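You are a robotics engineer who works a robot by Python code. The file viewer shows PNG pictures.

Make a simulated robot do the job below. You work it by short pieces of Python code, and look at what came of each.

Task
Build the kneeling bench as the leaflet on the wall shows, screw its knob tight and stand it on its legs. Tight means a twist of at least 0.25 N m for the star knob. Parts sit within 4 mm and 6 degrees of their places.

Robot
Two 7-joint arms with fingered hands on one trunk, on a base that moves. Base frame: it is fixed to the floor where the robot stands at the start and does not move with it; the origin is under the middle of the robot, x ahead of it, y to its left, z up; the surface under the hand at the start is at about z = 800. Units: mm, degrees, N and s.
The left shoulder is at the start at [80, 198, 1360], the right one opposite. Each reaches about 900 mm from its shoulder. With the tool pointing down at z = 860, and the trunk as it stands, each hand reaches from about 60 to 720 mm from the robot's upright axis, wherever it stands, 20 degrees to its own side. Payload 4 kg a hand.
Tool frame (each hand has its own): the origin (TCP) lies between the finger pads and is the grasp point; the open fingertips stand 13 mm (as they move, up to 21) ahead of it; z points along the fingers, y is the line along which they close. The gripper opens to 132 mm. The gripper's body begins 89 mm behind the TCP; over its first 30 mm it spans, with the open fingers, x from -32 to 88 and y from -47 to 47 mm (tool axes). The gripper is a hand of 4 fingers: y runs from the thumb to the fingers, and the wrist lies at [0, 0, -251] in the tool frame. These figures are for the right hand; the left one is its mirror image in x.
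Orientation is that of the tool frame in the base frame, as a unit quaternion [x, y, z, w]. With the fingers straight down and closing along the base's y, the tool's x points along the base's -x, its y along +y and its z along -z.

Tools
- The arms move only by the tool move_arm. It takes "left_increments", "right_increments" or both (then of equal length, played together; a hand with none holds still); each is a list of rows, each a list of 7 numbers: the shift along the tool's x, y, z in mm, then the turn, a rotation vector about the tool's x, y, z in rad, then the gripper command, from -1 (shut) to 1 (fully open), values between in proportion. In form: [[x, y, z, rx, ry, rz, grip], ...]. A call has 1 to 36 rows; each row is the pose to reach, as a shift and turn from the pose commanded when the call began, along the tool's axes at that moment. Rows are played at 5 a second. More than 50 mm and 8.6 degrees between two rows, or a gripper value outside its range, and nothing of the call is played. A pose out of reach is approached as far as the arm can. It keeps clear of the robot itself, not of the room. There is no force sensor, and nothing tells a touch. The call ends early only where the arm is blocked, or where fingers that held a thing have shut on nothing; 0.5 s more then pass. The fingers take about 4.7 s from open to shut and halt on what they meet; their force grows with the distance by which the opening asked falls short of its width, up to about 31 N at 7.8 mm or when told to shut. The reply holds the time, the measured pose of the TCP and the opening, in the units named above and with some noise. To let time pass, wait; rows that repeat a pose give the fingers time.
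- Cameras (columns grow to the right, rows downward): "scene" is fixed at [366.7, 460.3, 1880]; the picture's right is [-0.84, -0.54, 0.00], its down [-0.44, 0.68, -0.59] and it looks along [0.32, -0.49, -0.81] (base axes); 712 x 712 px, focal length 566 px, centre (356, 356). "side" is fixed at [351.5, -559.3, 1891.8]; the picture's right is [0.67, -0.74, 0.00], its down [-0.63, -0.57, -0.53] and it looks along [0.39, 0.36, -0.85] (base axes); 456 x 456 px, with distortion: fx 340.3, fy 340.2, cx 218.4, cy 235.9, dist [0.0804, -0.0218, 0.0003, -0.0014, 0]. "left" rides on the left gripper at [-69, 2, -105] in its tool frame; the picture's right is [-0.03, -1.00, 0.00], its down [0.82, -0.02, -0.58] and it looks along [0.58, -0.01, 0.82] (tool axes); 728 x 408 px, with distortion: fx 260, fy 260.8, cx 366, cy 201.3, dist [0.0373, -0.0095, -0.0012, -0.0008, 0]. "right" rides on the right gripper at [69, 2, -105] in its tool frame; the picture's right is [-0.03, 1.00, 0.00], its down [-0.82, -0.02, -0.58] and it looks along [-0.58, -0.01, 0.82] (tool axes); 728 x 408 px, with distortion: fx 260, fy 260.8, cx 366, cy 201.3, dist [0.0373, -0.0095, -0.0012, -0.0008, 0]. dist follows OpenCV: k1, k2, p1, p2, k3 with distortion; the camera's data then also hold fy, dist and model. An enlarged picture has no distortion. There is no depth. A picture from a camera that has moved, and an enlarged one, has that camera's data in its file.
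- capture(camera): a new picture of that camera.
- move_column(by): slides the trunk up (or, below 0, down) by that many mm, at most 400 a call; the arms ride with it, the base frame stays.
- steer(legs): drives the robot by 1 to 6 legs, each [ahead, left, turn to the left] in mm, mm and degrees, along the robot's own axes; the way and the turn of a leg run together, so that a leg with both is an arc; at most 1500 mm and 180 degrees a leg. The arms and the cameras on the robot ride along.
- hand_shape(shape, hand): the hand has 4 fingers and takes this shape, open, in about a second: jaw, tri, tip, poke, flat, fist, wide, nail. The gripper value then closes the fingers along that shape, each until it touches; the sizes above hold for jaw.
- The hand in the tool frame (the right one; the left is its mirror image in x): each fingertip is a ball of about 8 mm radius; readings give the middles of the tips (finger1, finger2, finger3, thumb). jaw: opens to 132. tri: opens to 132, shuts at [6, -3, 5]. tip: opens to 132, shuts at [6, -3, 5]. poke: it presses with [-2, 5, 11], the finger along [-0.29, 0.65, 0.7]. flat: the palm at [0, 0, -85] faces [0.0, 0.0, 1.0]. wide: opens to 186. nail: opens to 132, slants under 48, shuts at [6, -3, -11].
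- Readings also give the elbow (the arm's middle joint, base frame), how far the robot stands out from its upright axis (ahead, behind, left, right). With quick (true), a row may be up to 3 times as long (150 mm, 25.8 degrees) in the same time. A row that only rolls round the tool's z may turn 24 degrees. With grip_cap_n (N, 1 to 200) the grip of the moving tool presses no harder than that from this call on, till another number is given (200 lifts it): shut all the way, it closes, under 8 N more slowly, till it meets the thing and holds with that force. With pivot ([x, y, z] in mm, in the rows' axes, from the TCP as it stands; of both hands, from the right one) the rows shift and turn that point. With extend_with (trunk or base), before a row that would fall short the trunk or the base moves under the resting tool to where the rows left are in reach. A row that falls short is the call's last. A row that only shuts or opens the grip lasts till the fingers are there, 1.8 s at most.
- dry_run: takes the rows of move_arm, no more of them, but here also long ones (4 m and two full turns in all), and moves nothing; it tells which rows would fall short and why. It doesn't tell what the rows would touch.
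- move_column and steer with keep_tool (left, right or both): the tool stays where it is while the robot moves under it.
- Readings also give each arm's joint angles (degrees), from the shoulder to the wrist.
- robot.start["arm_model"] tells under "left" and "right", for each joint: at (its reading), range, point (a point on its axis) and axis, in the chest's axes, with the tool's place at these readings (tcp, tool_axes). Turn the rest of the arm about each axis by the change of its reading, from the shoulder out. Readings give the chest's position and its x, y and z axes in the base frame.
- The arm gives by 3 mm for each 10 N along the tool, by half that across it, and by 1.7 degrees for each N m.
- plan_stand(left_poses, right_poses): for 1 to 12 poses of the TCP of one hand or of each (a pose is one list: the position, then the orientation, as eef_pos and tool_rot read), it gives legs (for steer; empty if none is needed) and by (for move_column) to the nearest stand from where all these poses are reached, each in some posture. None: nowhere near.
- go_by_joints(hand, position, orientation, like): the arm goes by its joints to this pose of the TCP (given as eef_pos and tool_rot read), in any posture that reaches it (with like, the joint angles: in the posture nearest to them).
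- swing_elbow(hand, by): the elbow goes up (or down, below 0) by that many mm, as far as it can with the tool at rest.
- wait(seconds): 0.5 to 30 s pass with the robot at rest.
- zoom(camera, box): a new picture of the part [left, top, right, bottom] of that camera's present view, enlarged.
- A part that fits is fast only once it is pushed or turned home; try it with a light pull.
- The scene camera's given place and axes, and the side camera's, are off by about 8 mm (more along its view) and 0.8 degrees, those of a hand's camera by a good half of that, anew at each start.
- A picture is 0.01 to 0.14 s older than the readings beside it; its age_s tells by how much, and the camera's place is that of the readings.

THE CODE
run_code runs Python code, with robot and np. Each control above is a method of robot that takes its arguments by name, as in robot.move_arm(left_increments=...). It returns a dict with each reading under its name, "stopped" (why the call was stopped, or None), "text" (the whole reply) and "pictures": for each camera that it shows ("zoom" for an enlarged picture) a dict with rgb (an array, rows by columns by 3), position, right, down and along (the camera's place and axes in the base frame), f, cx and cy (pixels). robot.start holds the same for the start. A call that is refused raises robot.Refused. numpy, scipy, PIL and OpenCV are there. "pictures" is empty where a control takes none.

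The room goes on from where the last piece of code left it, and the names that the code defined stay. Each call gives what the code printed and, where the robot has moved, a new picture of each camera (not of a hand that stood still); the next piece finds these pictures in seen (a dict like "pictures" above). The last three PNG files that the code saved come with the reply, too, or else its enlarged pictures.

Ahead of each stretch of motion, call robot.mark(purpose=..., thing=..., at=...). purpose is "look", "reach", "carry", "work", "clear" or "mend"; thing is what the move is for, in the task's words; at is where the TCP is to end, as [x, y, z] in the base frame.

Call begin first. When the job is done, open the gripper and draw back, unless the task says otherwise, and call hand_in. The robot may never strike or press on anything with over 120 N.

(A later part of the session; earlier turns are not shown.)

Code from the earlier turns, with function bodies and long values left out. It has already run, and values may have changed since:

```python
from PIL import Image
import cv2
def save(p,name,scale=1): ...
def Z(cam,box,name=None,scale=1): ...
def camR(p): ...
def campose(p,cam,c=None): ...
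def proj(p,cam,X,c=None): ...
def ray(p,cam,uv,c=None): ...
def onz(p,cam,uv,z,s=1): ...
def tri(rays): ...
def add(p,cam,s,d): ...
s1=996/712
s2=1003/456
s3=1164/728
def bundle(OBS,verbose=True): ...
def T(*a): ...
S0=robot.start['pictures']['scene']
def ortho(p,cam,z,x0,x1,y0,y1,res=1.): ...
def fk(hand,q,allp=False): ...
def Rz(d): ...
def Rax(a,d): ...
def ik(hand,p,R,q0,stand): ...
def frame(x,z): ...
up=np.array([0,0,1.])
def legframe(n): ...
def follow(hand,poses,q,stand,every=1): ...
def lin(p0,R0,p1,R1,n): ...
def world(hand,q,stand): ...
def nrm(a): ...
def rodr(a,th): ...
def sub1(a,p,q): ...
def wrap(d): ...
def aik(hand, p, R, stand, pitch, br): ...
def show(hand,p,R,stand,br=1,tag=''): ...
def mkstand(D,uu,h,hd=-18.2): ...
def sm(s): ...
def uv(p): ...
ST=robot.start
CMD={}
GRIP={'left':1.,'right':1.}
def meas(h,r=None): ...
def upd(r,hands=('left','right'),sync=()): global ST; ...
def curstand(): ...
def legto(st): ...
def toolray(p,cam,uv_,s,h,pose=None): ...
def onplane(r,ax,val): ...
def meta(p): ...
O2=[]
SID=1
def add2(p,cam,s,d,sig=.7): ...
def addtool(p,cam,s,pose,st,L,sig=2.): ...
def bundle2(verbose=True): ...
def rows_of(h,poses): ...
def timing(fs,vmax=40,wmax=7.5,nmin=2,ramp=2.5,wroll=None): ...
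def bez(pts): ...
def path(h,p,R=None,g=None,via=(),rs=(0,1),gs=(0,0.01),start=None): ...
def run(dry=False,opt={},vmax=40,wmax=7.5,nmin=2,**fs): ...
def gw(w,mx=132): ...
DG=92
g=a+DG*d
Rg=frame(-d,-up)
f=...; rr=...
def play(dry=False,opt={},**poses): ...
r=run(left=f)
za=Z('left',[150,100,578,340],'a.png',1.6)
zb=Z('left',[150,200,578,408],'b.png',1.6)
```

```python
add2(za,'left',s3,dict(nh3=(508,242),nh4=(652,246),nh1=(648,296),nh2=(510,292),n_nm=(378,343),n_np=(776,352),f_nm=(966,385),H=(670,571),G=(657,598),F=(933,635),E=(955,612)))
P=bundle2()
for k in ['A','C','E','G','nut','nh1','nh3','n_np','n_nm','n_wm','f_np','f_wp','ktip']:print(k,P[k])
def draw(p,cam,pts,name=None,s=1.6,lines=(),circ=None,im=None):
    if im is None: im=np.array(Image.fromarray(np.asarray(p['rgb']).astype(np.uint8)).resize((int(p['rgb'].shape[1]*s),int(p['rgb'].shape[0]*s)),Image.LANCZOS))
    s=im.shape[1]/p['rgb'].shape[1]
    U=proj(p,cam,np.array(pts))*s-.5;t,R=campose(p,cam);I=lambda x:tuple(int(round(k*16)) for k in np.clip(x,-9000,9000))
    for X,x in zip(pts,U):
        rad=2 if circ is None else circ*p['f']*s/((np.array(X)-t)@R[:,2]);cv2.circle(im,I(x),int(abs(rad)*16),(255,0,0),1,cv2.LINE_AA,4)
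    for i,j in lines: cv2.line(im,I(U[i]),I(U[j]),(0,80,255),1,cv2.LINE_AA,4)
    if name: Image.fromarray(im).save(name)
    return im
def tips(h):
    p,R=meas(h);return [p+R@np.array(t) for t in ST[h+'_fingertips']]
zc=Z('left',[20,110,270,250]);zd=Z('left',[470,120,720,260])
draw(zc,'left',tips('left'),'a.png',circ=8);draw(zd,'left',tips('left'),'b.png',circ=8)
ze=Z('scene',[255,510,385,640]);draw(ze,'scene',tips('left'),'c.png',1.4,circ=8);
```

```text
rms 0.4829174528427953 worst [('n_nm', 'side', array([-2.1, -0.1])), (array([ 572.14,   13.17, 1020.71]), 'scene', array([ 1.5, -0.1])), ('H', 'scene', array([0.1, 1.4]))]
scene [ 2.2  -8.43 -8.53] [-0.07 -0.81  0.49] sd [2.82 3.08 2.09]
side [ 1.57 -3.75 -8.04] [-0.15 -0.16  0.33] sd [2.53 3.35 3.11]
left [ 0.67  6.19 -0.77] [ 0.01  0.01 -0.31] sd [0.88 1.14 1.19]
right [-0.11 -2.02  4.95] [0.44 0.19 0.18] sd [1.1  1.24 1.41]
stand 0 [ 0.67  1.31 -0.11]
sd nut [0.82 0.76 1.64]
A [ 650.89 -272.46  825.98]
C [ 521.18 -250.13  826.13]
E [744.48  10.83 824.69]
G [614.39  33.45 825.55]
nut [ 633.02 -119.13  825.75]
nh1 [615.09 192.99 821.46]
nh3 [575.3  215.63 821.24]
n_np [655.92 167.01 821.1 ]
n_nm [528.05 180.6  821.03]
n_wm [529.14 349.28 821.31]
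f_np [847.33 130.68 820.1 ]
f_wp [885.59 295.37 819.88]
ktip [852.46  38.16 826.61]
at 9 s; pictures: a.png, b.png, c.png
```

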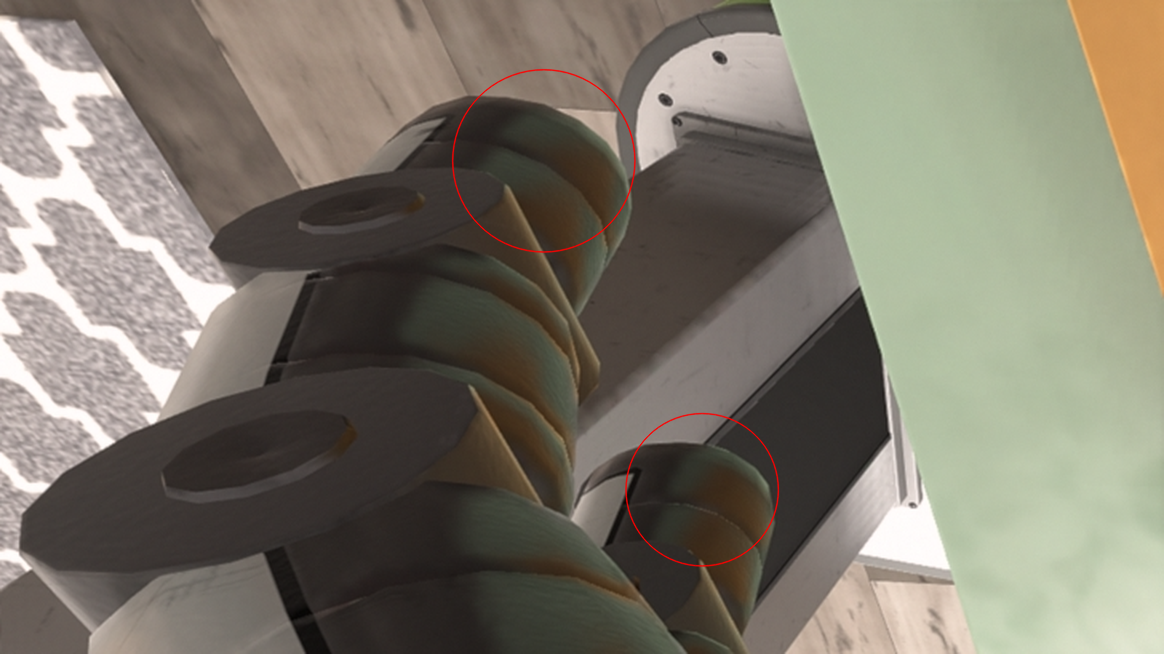

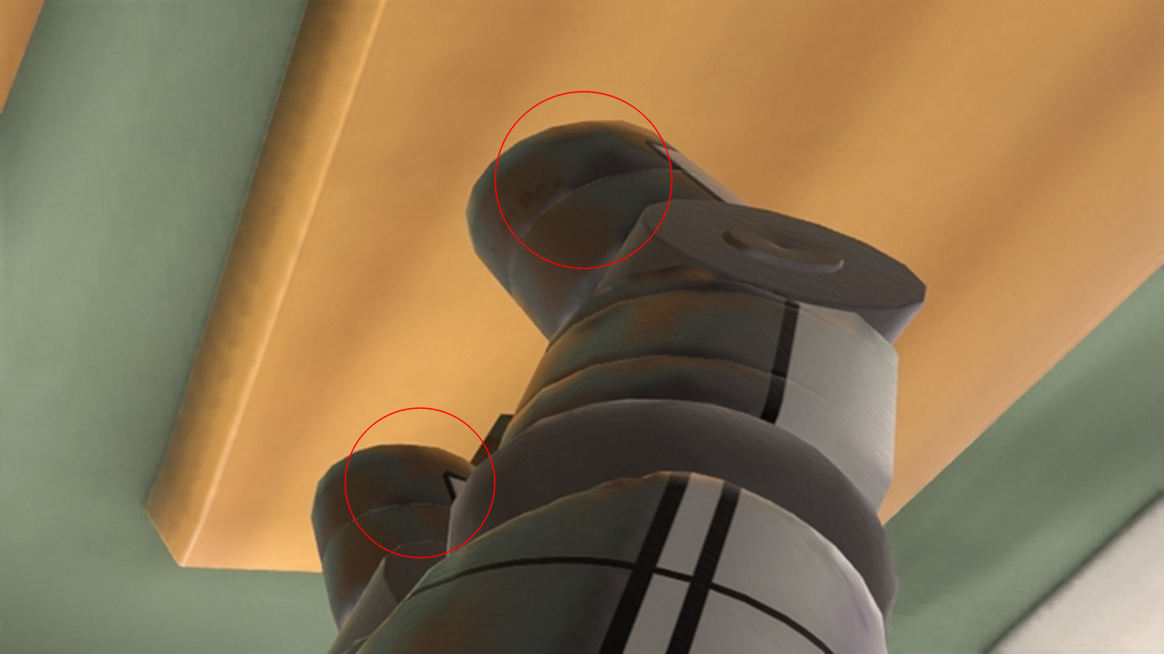

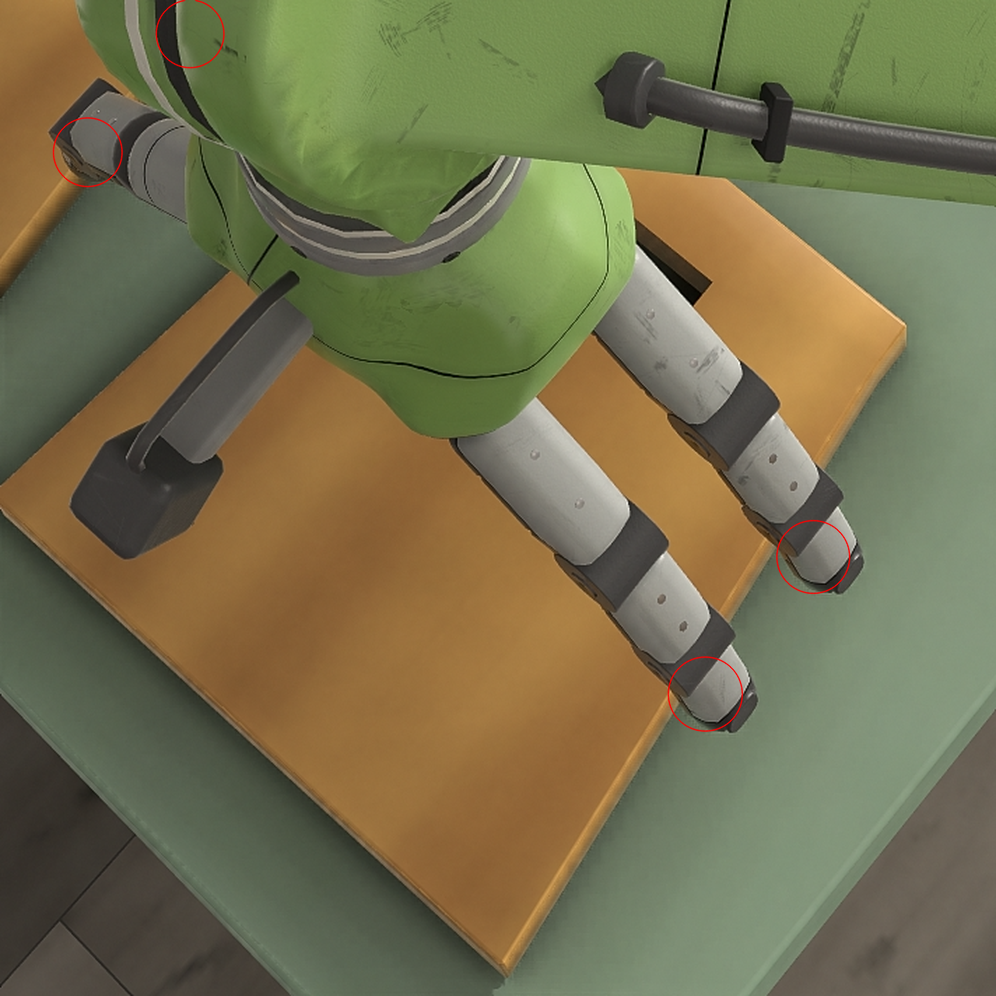

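```python
def addown(p,h,s,L,sig=5.):
    pp,R=meas(h)
    for X,x in L: O2.append((pp+R@np.array(X,float),h,meta(p),np.array(x,float)/s,SID,None,sig))
tp=ST['left_fingertips']
addown(zc,'left',s3,[(tp[0],(522,188)),(tp[1],(685,518))]);addown(zd,'left',s3,[(tp[3],(577,210)),(tp[2],(400,520))])
addtool(ze,'scene',s1,meas('left'),1,[(tp[0],(718,697)),(tp[1],(825,559))],3)
P=bundle2()
for k in ['A','C','E','G','nut','nh1','nh3','n_np','n_nm','n_wm','f_np','f_wp','ktip']:print(k,P[k])
D_=lambda a,b:round(float(np.linalg.norm(P[a]-P[b])),1)
def dims(): print('slot',D_('A','D'),D_('B','C'),D_('E','H'),D_('F','G'),D_('A','B'),D_('C','D'),D_('E','F'),D_('G','H'),'span',D_('A','E'),D_('C','G'),'leg',D_('n_np','n_nm'),D_('n_wp','n_wm'),legframe('n')[2],'hole',D_('nh1','nh2'),D_('nh1','nh4'),D_('nh2','nh3'))
dims()
zf=Z('side',[50,160,140,250]);draw(zf,'side',tips('left'),'a.png',2.2,circ=8);
zg=Z('scene',[322,415,382,475],'b.png',1.4)
```

```text
rms 0.514373581186814 worst [(array([ 572.14,   13.17, 1020.71]), 'scene', array([ 2.1, -0. ])), ('n_nm', 'side', array([-2. ,  0.1])), (array([695.38, 233.56, 894.86]), 'left', array([ 1.5, -1.5]))]
scene [  2.12 -10.19 -10.35] [-0.14 -0.84  0.58] sd [2.6  2.98 1.59]
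side [  1.19  -6.62 -12.07] [-0.31 -0.02  0.39] sd [2.46 3.47 2.7 ]
left [ 2.44  3.56 -0.14] [-0.02 -0.13 -0.33] sd [0.56 0.48 0.45]
right [-1.11 -2.74  6.79] [0.43 0.14 0.26] sd [1.04 1.16 0.98]
stand 0 [ 0.71  1.76 -0.12]
sd nut [0.68 0.65 0.97]
A [ 652.24 -274.06  823.05]
C [ 522.05 -251.42  823.23]
E [746.62  10.1  821.8 ]
G [615.88  32.88 822.8 ]
nut [ 634.43 -120.13  822.98]
nh1 [616.8  193.21 818.64]
nh3 [576.83 216.01 818.49]
n_np [657.81 167.07 818.24]
n_nm [529.3  180.82 818.32]
n_wm [530.65 350.26 818.93]
f_np [850.21 130.28 817.02]
f_wp [889.09 295.65 816.41]
ktip [855.17  37.4  823.66]
slot 130.8 130.5 131.4 130.9 19.4 19.8 19.1 19.9 span 299.4 299.4 leg 129.2 162.9 168.68929911993064 hole 42.2 18.3 18.2
at 9 s; pictures: a.png, b.png
```

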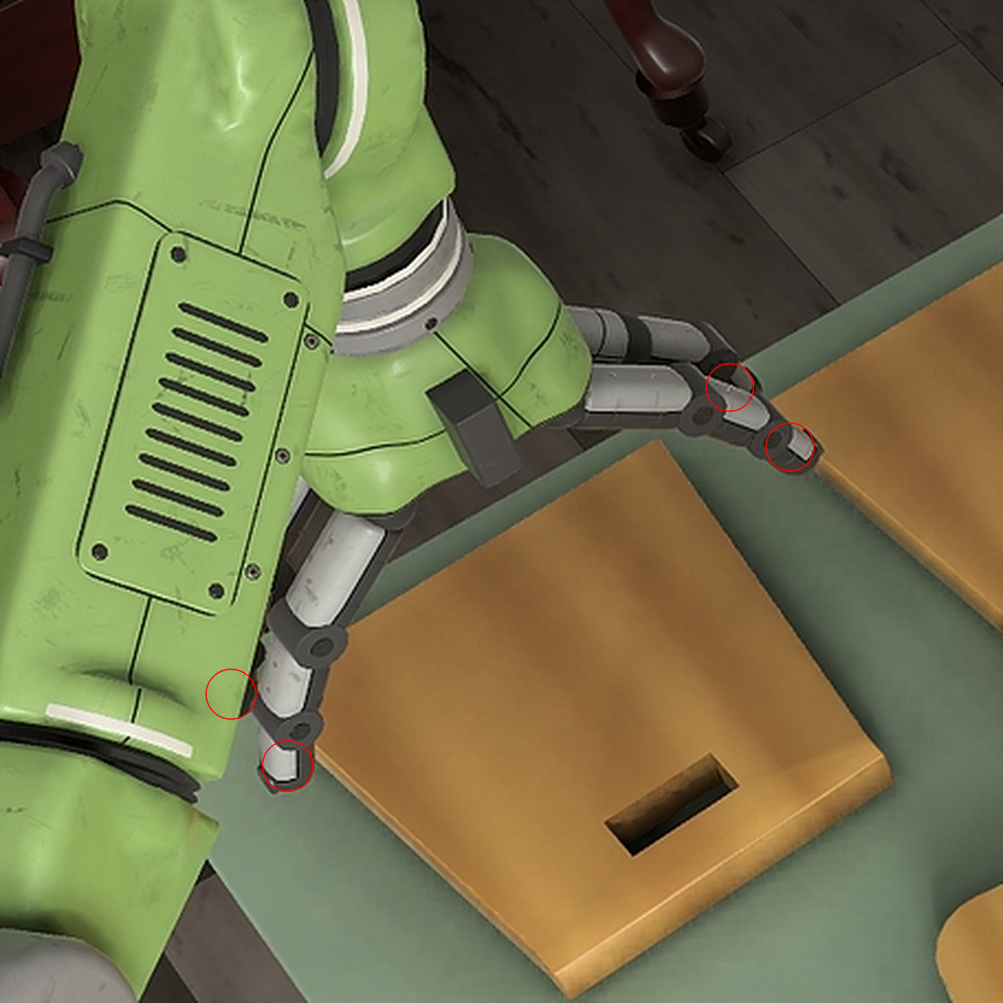

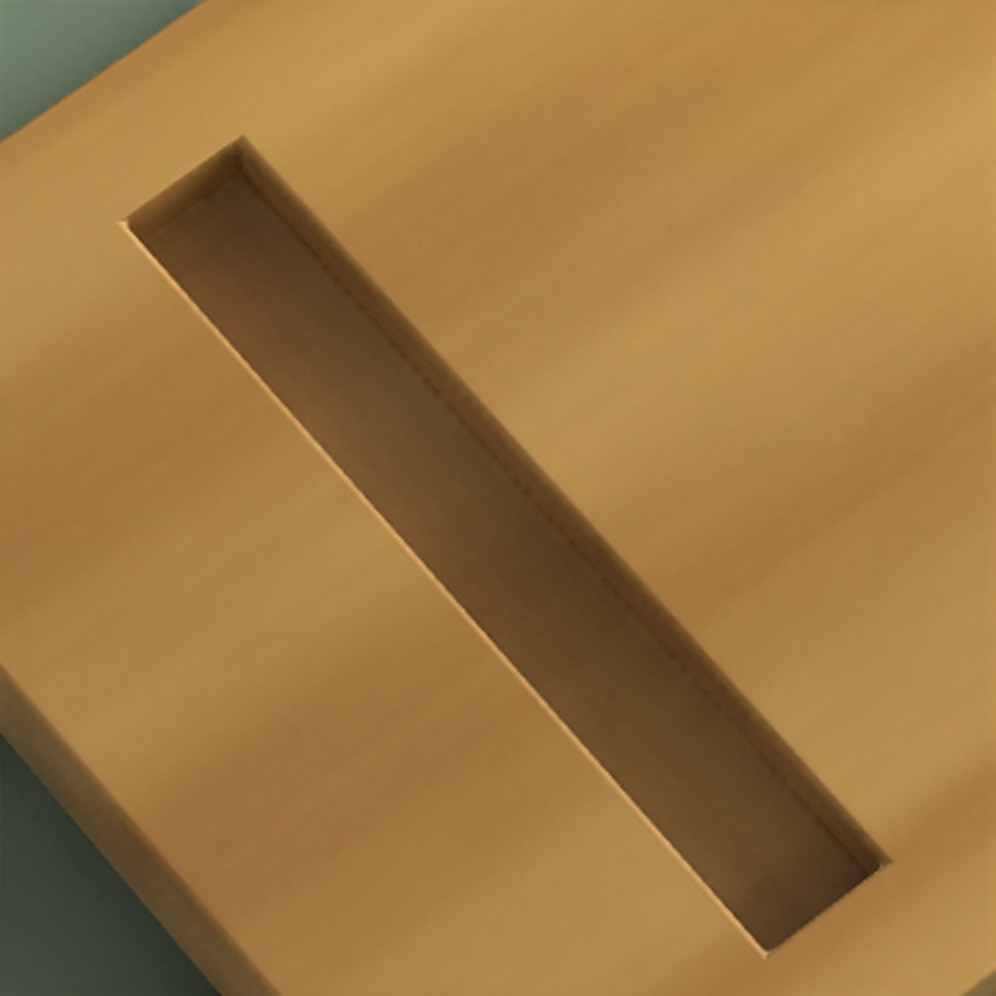

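```python
t_,d_=ray(zg,'scene',np.array((238,172))/s1);F_=onz(zg,'scene',(243,135),822,s1);print('slot depth',tri([(t_,d_),(F_,up)]))
CMD['left']=meas('left')
a,d,L=legframe('n');e=nrm((P['n_np']-P['n_nm'])*[1,1,0]);d=nrm(d+np.cross(up,e));g=a+DG*d;g[2]=810;Rg=frame(-d,-up);print(g,d)
robot.mark(purpose='reach',thing='first leg',at=g.tolist())
f=path('left',g,Rg,via=[g+[0,0,40]],rs=(0,.5));ps=[f(s) for s in timing([f],30)]
r=play(left=ps+[(g,Rg,-1)])
za=Z('left',[150,160,578,400],'a.png',1.6);zf=Z('side',[50,170,140,260],'b.png',2.2)
```

```text
slot depth (array([740.82,  -8.16, 812.33]), [0.5488881776167194, 0.5488881776166957])
[603.38 265.42 810.  ] [0.11 0.99 0.  ]
t 15.5 stopped None base [137.1, -115.1, -18.3] chest [134.8, -115.8, 1356.9]
left [605.2 267.8 819.6] err [1.82 2.38 9.6 ] [1.08 1.89 0.46] w 132.6 q [51.5, -5.4, 33.5, 70.9, 134.7, 124.5, -82.5] 
  tips [[-18.6, 81.4, -0.9], [17.0, 82.6, -0.9], [18.6, -27.5, 2.8], [-17.8, -48.6, 8.9]]
>> left joints allow a turn about the tool's z of: [90.0, -250.0]
at 16 s; pictures: scene, right, left, side, a.png, b.png
```

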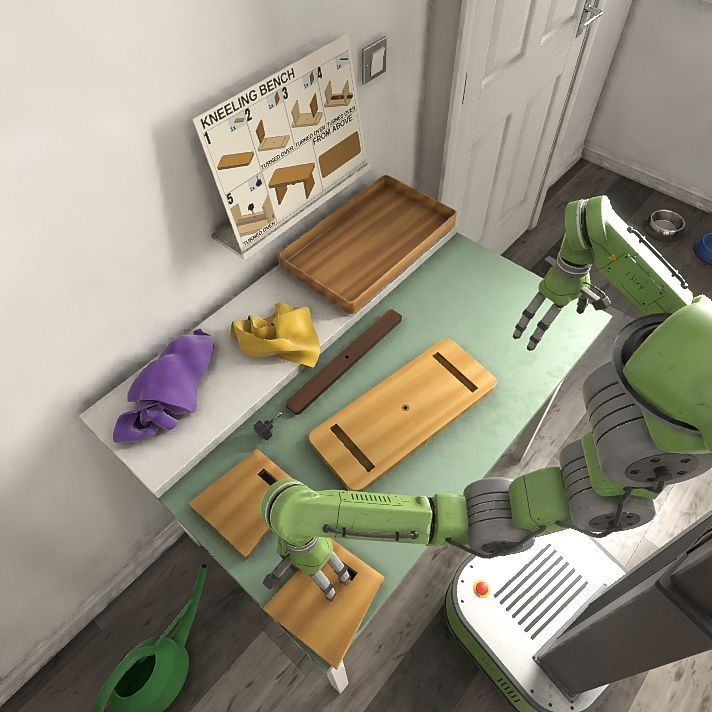

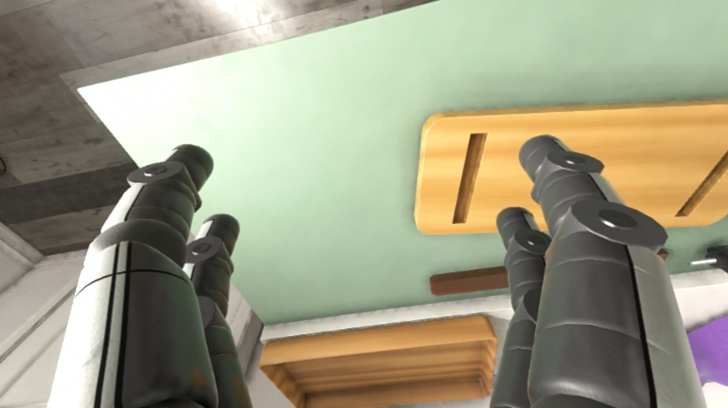

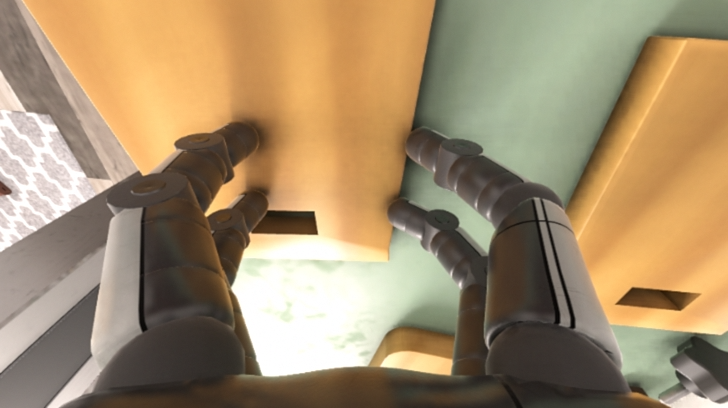

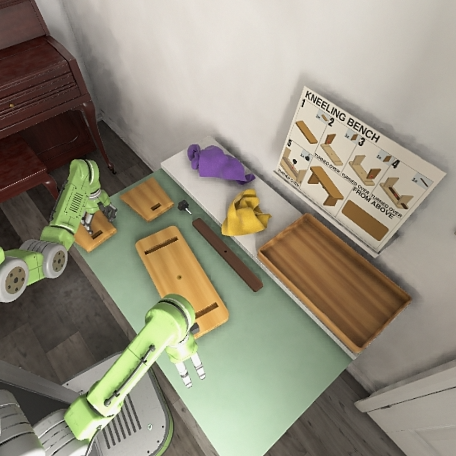

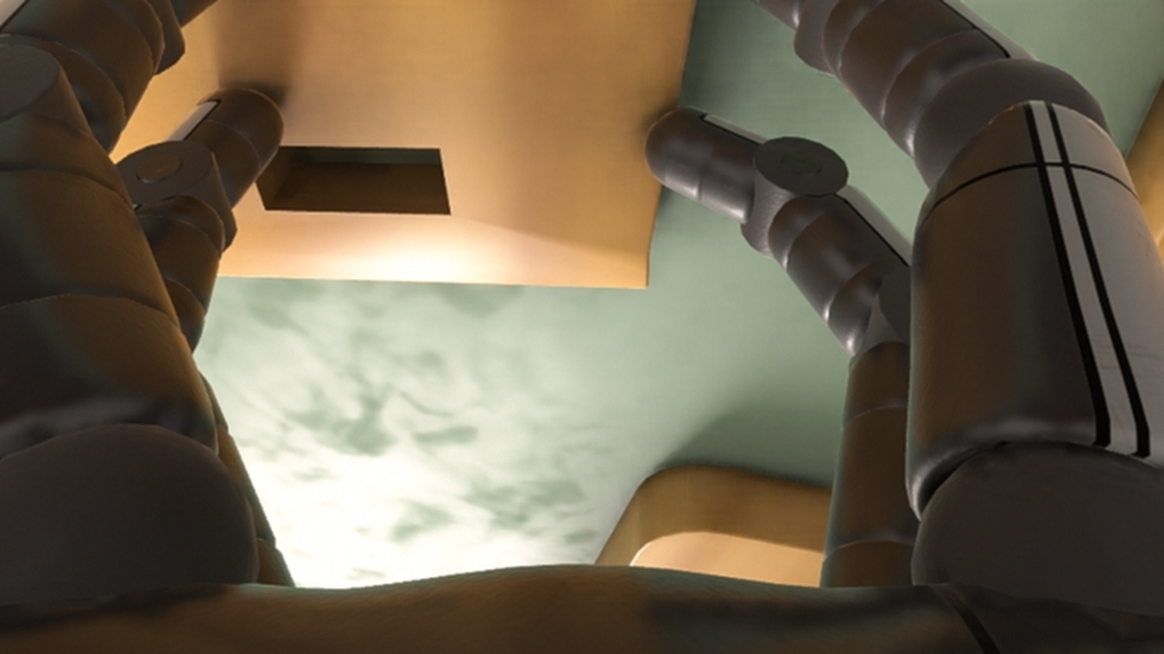

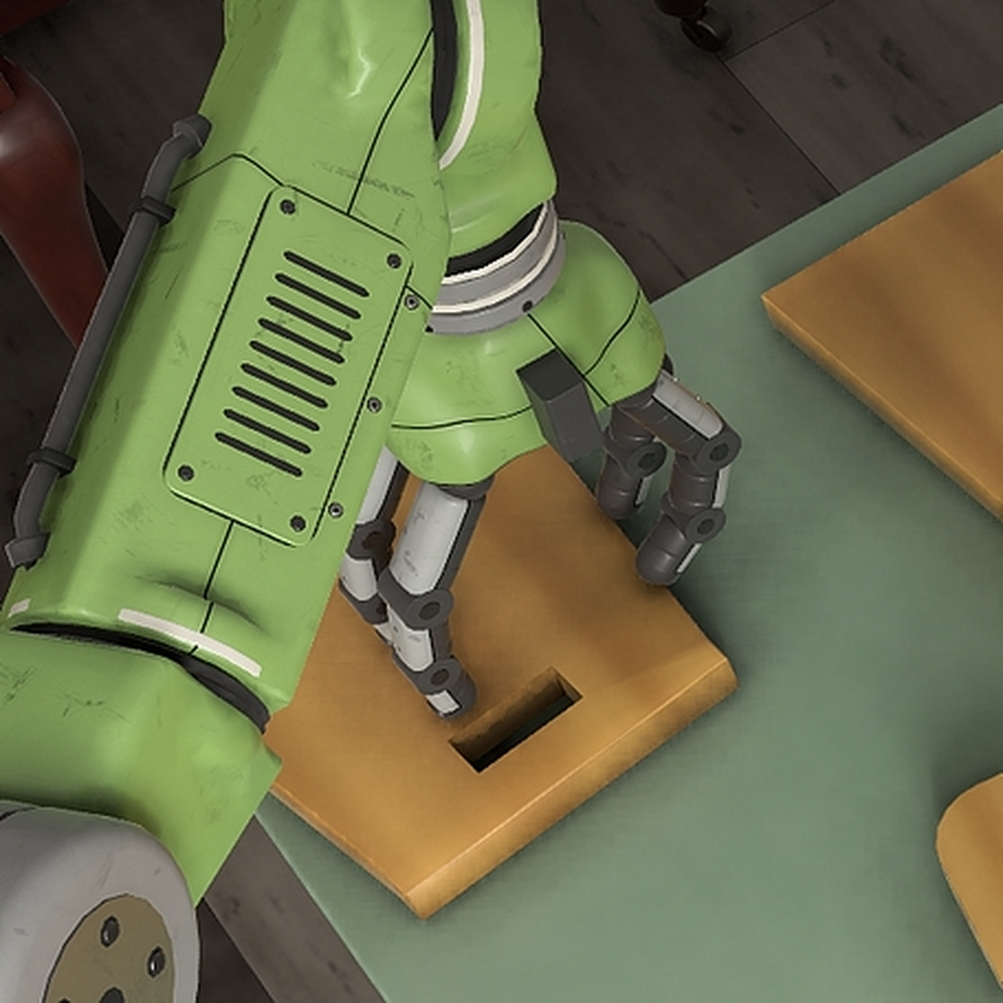

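```python
c=robot.capture(camera='left');print(c['text'],meta(c['pictures']['left']))
ze=Z('scene',[250,530,400,680],'a.png',1.4)
for nm,x in dict(np_=(731,661),nm=(408,896),h4=(556,668),h1=(582,698),h2=(479,773),h3=(449,741)).items(): print(nm,onz(zf,'side',x,818,s2))
for x in [(160,498),(329,671),(457,233),(612,316)]: print('table',onz(S0,'scene',x,800))
zz=Z('side',[0,60,200,260],'b.png',2.2)
```

```text
taken {'position': array([619.8, 334.1, 936. ]), 'right': array([ 1.  , -0.07, -0.06]), 'down': array([-0.02, -0.83,  0.56]), 'along': array([-0.09, -0.55, -0.83]), 'f': 260.0, 'cx': 366.0, 'cy': 201.3, 'fy': 260.8, 'dist': array([ 0.04, -0.01, -0.  , -0.  ,  0.  ]), 'model': 'radial', 'age_s': 0.035}
np_ [618.25 200.8  818.  ]
nm [489.06 207.91 818.  ]
h4 [576.83 243.01 818.  ]
h1 [575.15 226.75 818.  ]
h2 [533.64 228.73 818.  ]
h3 [534.68 246.44 818.  ]
table [954.54 317.16 800.  ]
table [490.57 385.72 800.  ]
table [ 802.15 -701.79  800.  ]
table [ 339.32 -634.69  800.  ]
at 16 s; pictures: a.png, b.png
```

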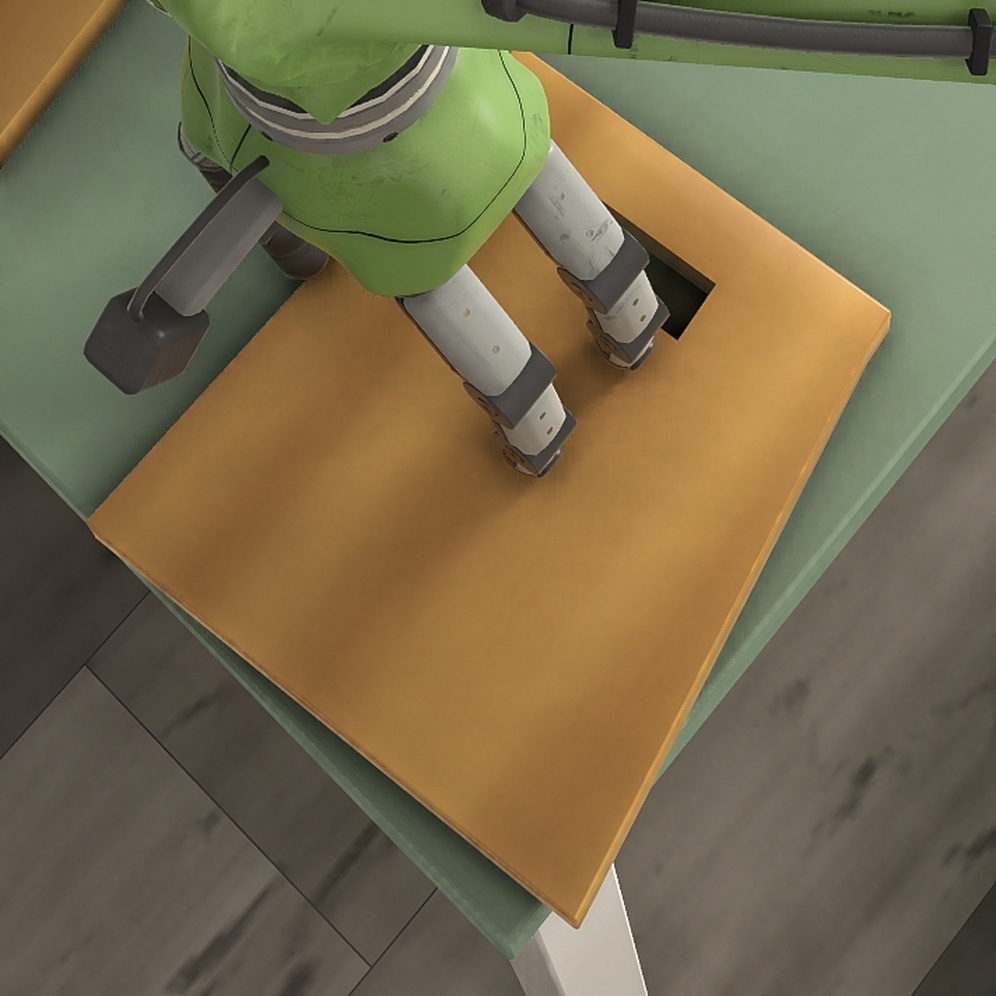

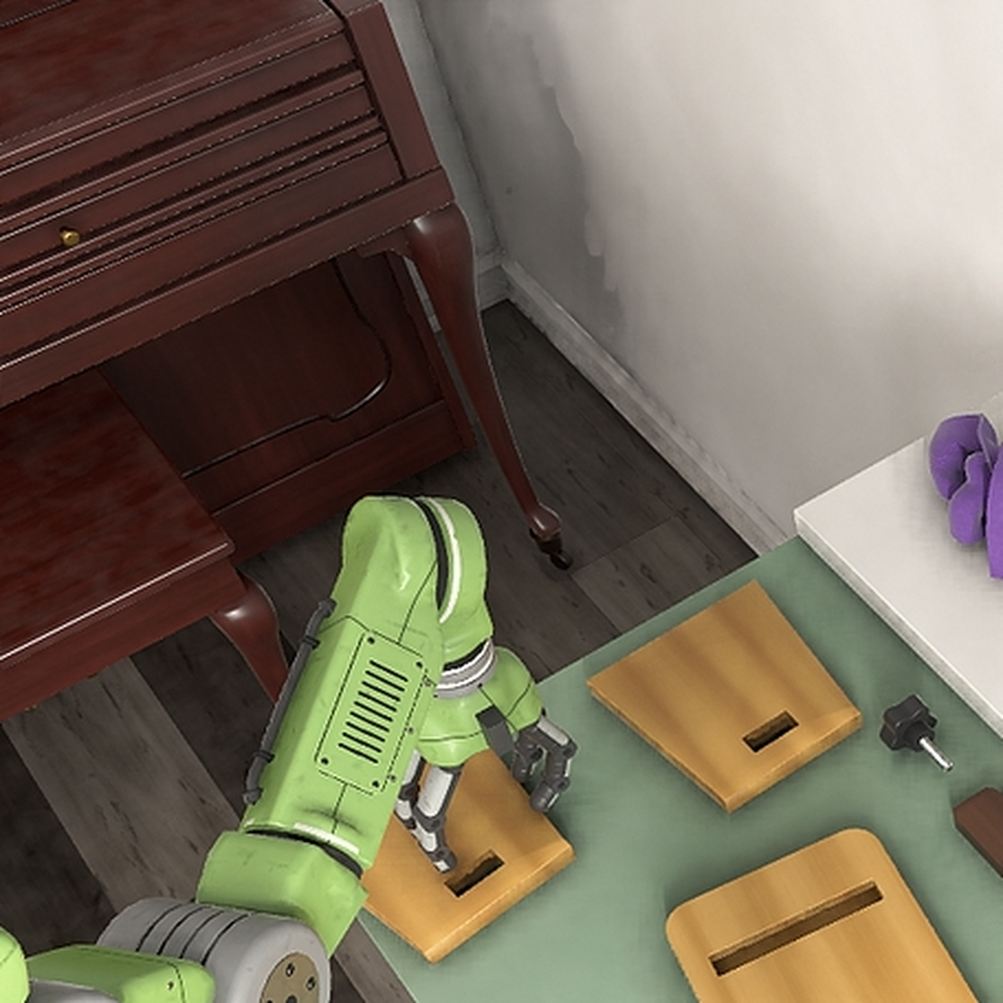

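```python
print(onz(ze,'scene',(511,951),800,s1),onz(ze,'scene',(985,345),800,s1),onz(ze,'scene',(0,431),800,s1))
n_=nrm([0.989,-0.147,0]);t_=np.cross(up,n_)
R_push=frame(-t_,-up)
pe=np.array([558.6,293.7,0])+n_*(73+44);pe[2]=850
robot.mark(purpose='mend',thing='first leg',at=pe.tolist())
p0=CMD['left'][0]
f=path('left',pe,R_push,gw(24,186),via=[p0+[0,0,45],p0+[0,0,50]],rs=(.4,1))
r=run(left=f,vmax=20)
ze=Z('scene',[250,530,400,680],'a.png',1.4);zf=Z('side',[50,170,140,260],'b.png',2.2)
```

```text
[491.62 390.29 800.  ] [464.9  196.86 800.  ] [681.94 363.1  800.  ]
t 17.2 stopped stopped in row 4 (left hand): the held thing left the tool; the commanded pose is now the measured one base [137.2, -115.3, -18.3] chest [137.2, -115.5, 1356.8]
left [604.6 267.7 842.1] err [-69.73  -8.8   -7.9 ] [0.25 0.06 2.29] w 22.6 q [52.2, -7.7, 37.3, 73.3, 133.4, 129.0, -86.0] 
  tips [[-18.3, 19.1, 4.9], [18.5, 20.3, 4.9], [17.9, -19.4, 4.8], [-18.2, -20.6, 5.3]]
>> left joints allow a turn about the tool's z of: [90.0, -260.0]
>> stopped in row 4 (left hand): the held thing left the tool; the commanded pose is now the measured one
at 17 s; pictures: scene, left, side, a.png, b.png
```

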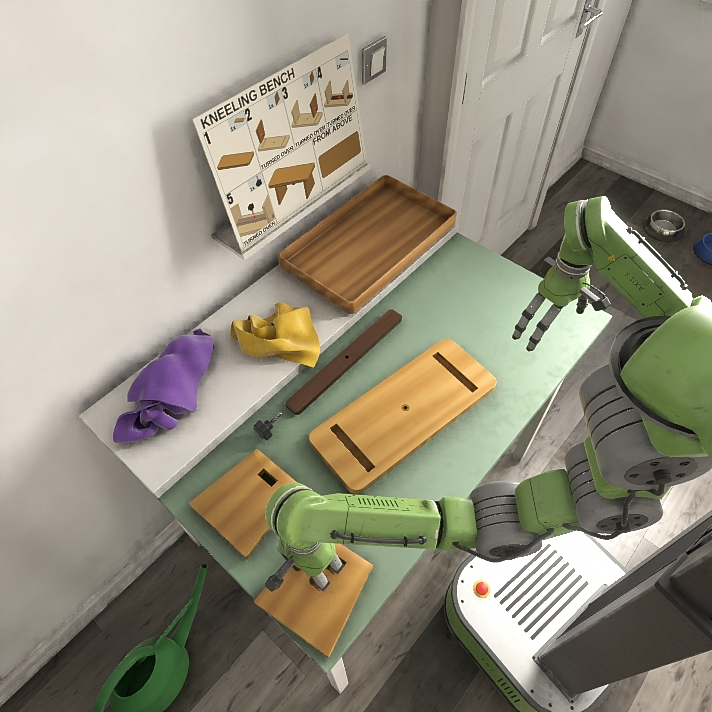

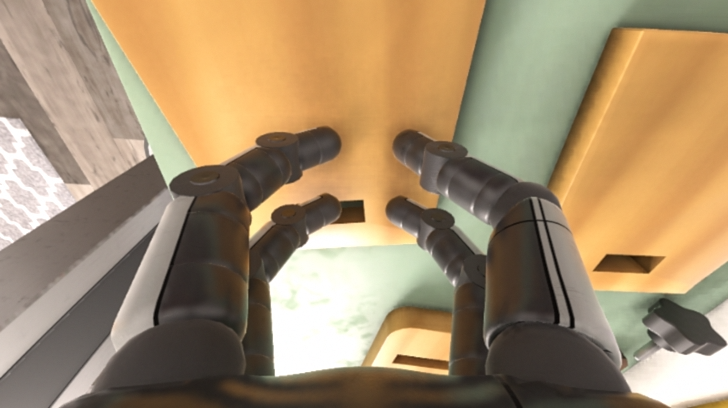

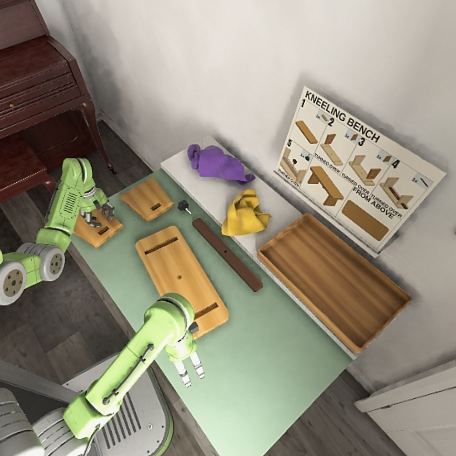

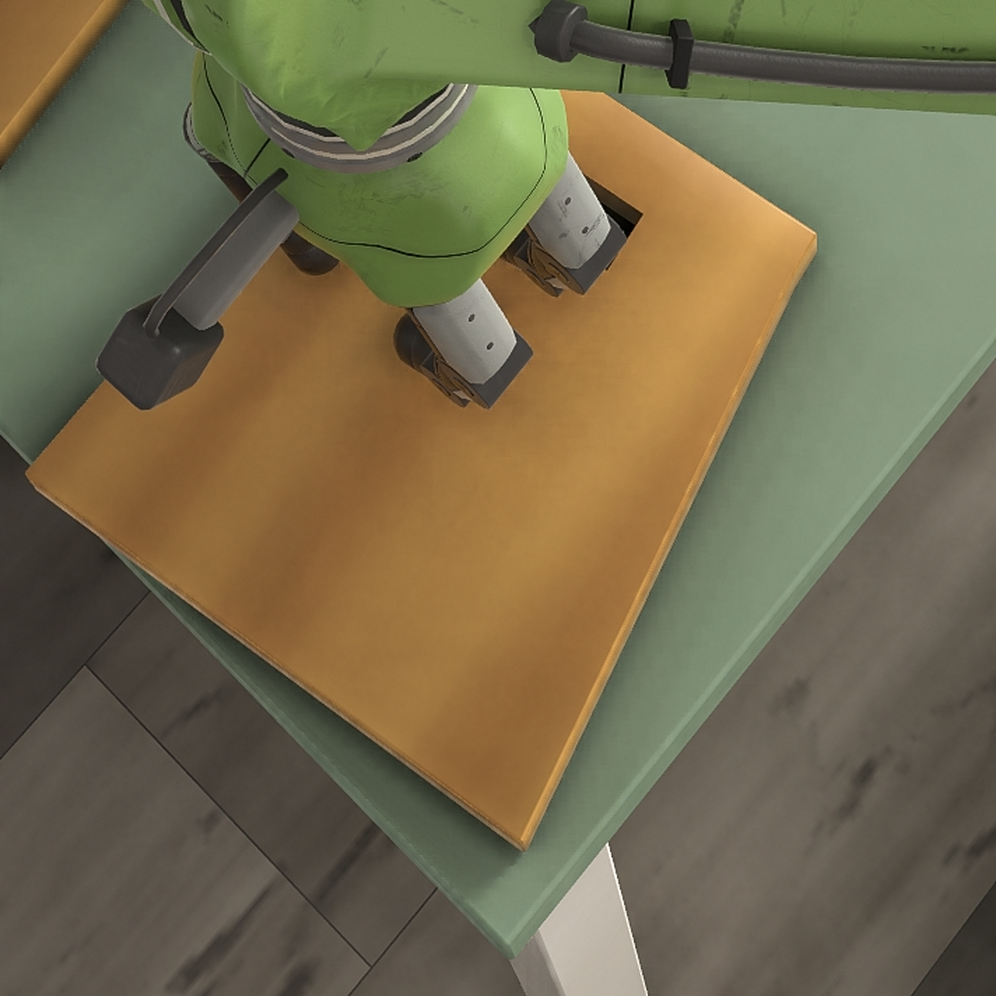

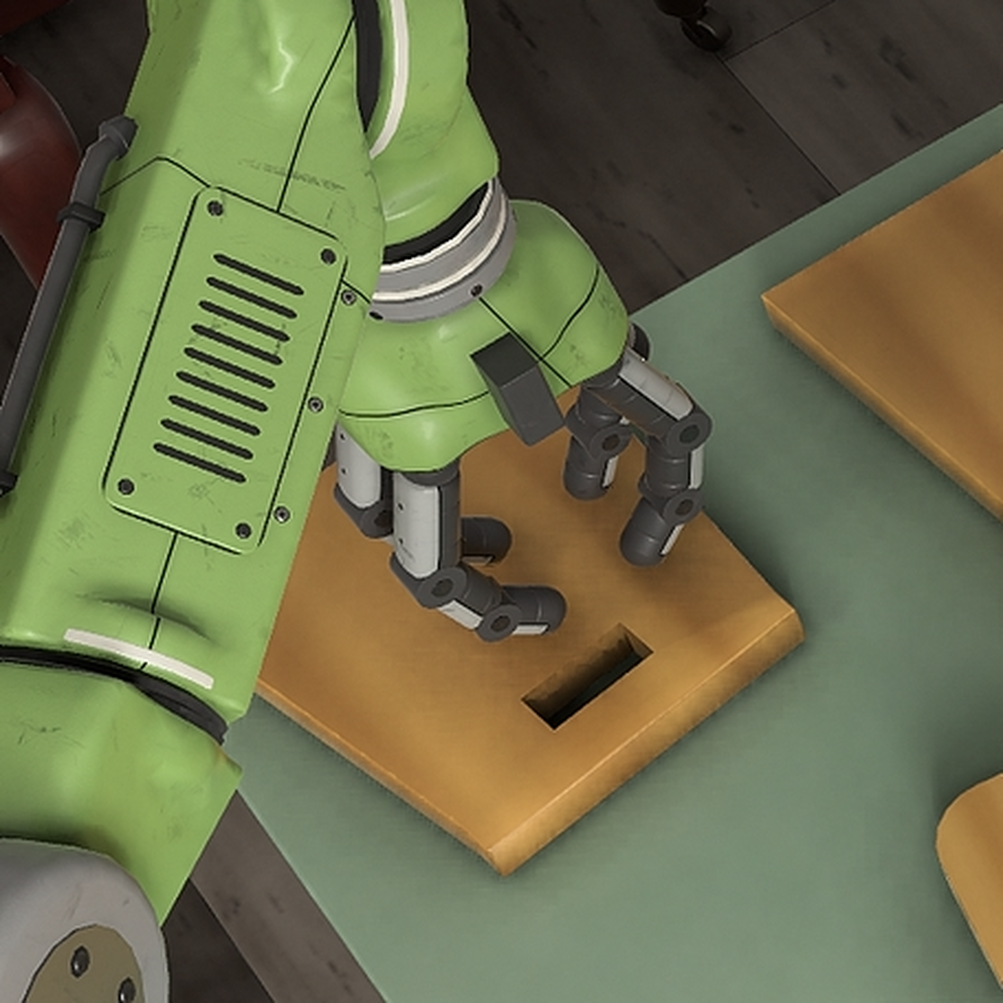

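```python
CMD['left']=meas('left')
L_=seen['left']
for nm,x,pl in (('dist',(277,140),-28),('dist',(445,149),-28),('mid',(197,180),-29.5)): print(nm,onplane(toolray(L_,'left',x,1,'left'),0,pl))
q1=onz(zf,'side',(797,612),818,s2);q2=onz(ze,'scene',(817,235),818,s1);q3=onz(ze,'scene',(524,844),818,s1);q4=onz(ze,'scene',(26,471),818,s1);print(q1,q2,q3,q4,onz(zf,'side',(487,854),818,s2))
dn=nrm((q3+q4-q1-q2));cn=(q1+q2)/2+89.5*dn;print(cn,dn)
TC=np.array([491.5,389,800]);t_=nrm(TC-[339.3,-634.7,800]);n_=np.cross(t_,up);print(n_,t_)
def edgept(y,inside): return TC+t_*(y-TC[1])/t_[1]+n_*inside
p0,R0=CMD['left'];Rp=frame(R0[:,0],-up)
for y in (290,200,110):
    sh=edgept(y,23)-cn;sh[2]=0;pp=np.array([p0[0],p0[1],828.]);print(y,sh)
    f=path('left',pp+sh,Rp,start=(pp,Rp),via=[pp+sh/2-15*n_])
    play(True,left=[(pp,Rp,GRIP['left'])]+[f(s) for s in timing([f],25)])
    show('left',pp+sh,Rp,curstand())
```

```text
dist [-28.    31.21 -16.79]
dist [-28.   -30.61 -20.39]
mid [-29.5   42.81 -49.02]
[646.14 199.59 818.  ] [517.47 201.08 818.  ] [500.41 369.85 818.  ] [664.34 368.8  818.  ] [516.12 201.43 818.  ]
[582.11 289.84 818.  ] [0. 1. 0.]
[ 0.99 -0.15  0.  ] [0.15 0.99 0.  ]
290 [-82.58  -3.22   0.  ]
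rows [7] ['every row is in reach']
 [522. 264. 828.] pitch (-18, 6) best -15 [ 60. -14.  24.  95. 131. 133. -96.] 31
200 [-95.96 -93.22   0.  ]
rows [9] ['every row is in reach']
 [509. 174. 828.] pitch (-18, 6) best -15 [ 47. -24.  23. 106. 131. 133. -84.] 31
110 [-109.34 -183.22    0.  ]
rows [13] ['every row is in reach']
 [495.  84. 828.] pitch (-15, 3) best -12 [ 28. -36.  30. 108. 134. 128. -61.] 30
at 17 s; pictures: scene, side
```

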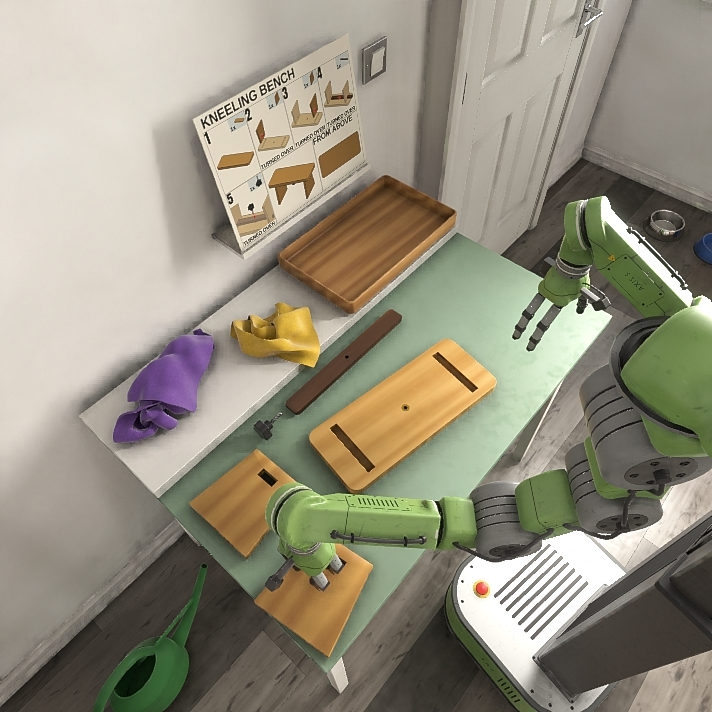

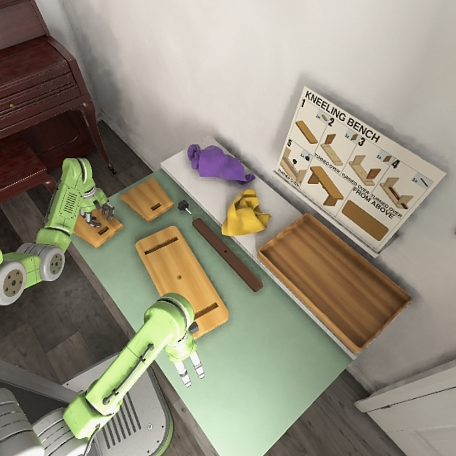

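```python
pp=np.array([602,280,827.]);sh=edgept(105,24)-cn;sh[2]=0
robot.mark(purpose='work',thing='first leg: slide it over the table edge',at=(pp+sh).tolist())
f0=path('left',pp,Rp,via=[pp+[0,0,14]]);f=path('left',pp+sh,Rp,start=(pp,Rp),via=[pp+sh/2-15*n_])
r=play(left=[f0(s) for s in timing([f0],15,nmin=4)]+[f(s) for s in timing([f],22)])
ze=Z('scene',[300,440,470,610],'a.png',1.4);zf=Z('side',[60,220,160,320],'b.png',2.2)
```

```text
t 21.0 stopped None base [137.2, -115.1, -18.3] chest [137.2, -114.1, 1355.8]
left [493.8  92.4 831.7] err [0.89 0.77 4.7 ] [ 0.64 -0.2   0.  ] w 25.1 q [29.7, -40.3, 36.3, 105.5, 134.8, 126.4, -62.1] 
  tips [[-18.7, 20.2, 5.0], [18.3, 20.8, 5.1], [18.4, -19.6, 5.8], [-18.2, -20.6, 5.3]]
>> left joints allow a turn about the tool's z of: [30.0, -240.0]
at 21 s; pictures: scene, left, side, a.png, b.png
```

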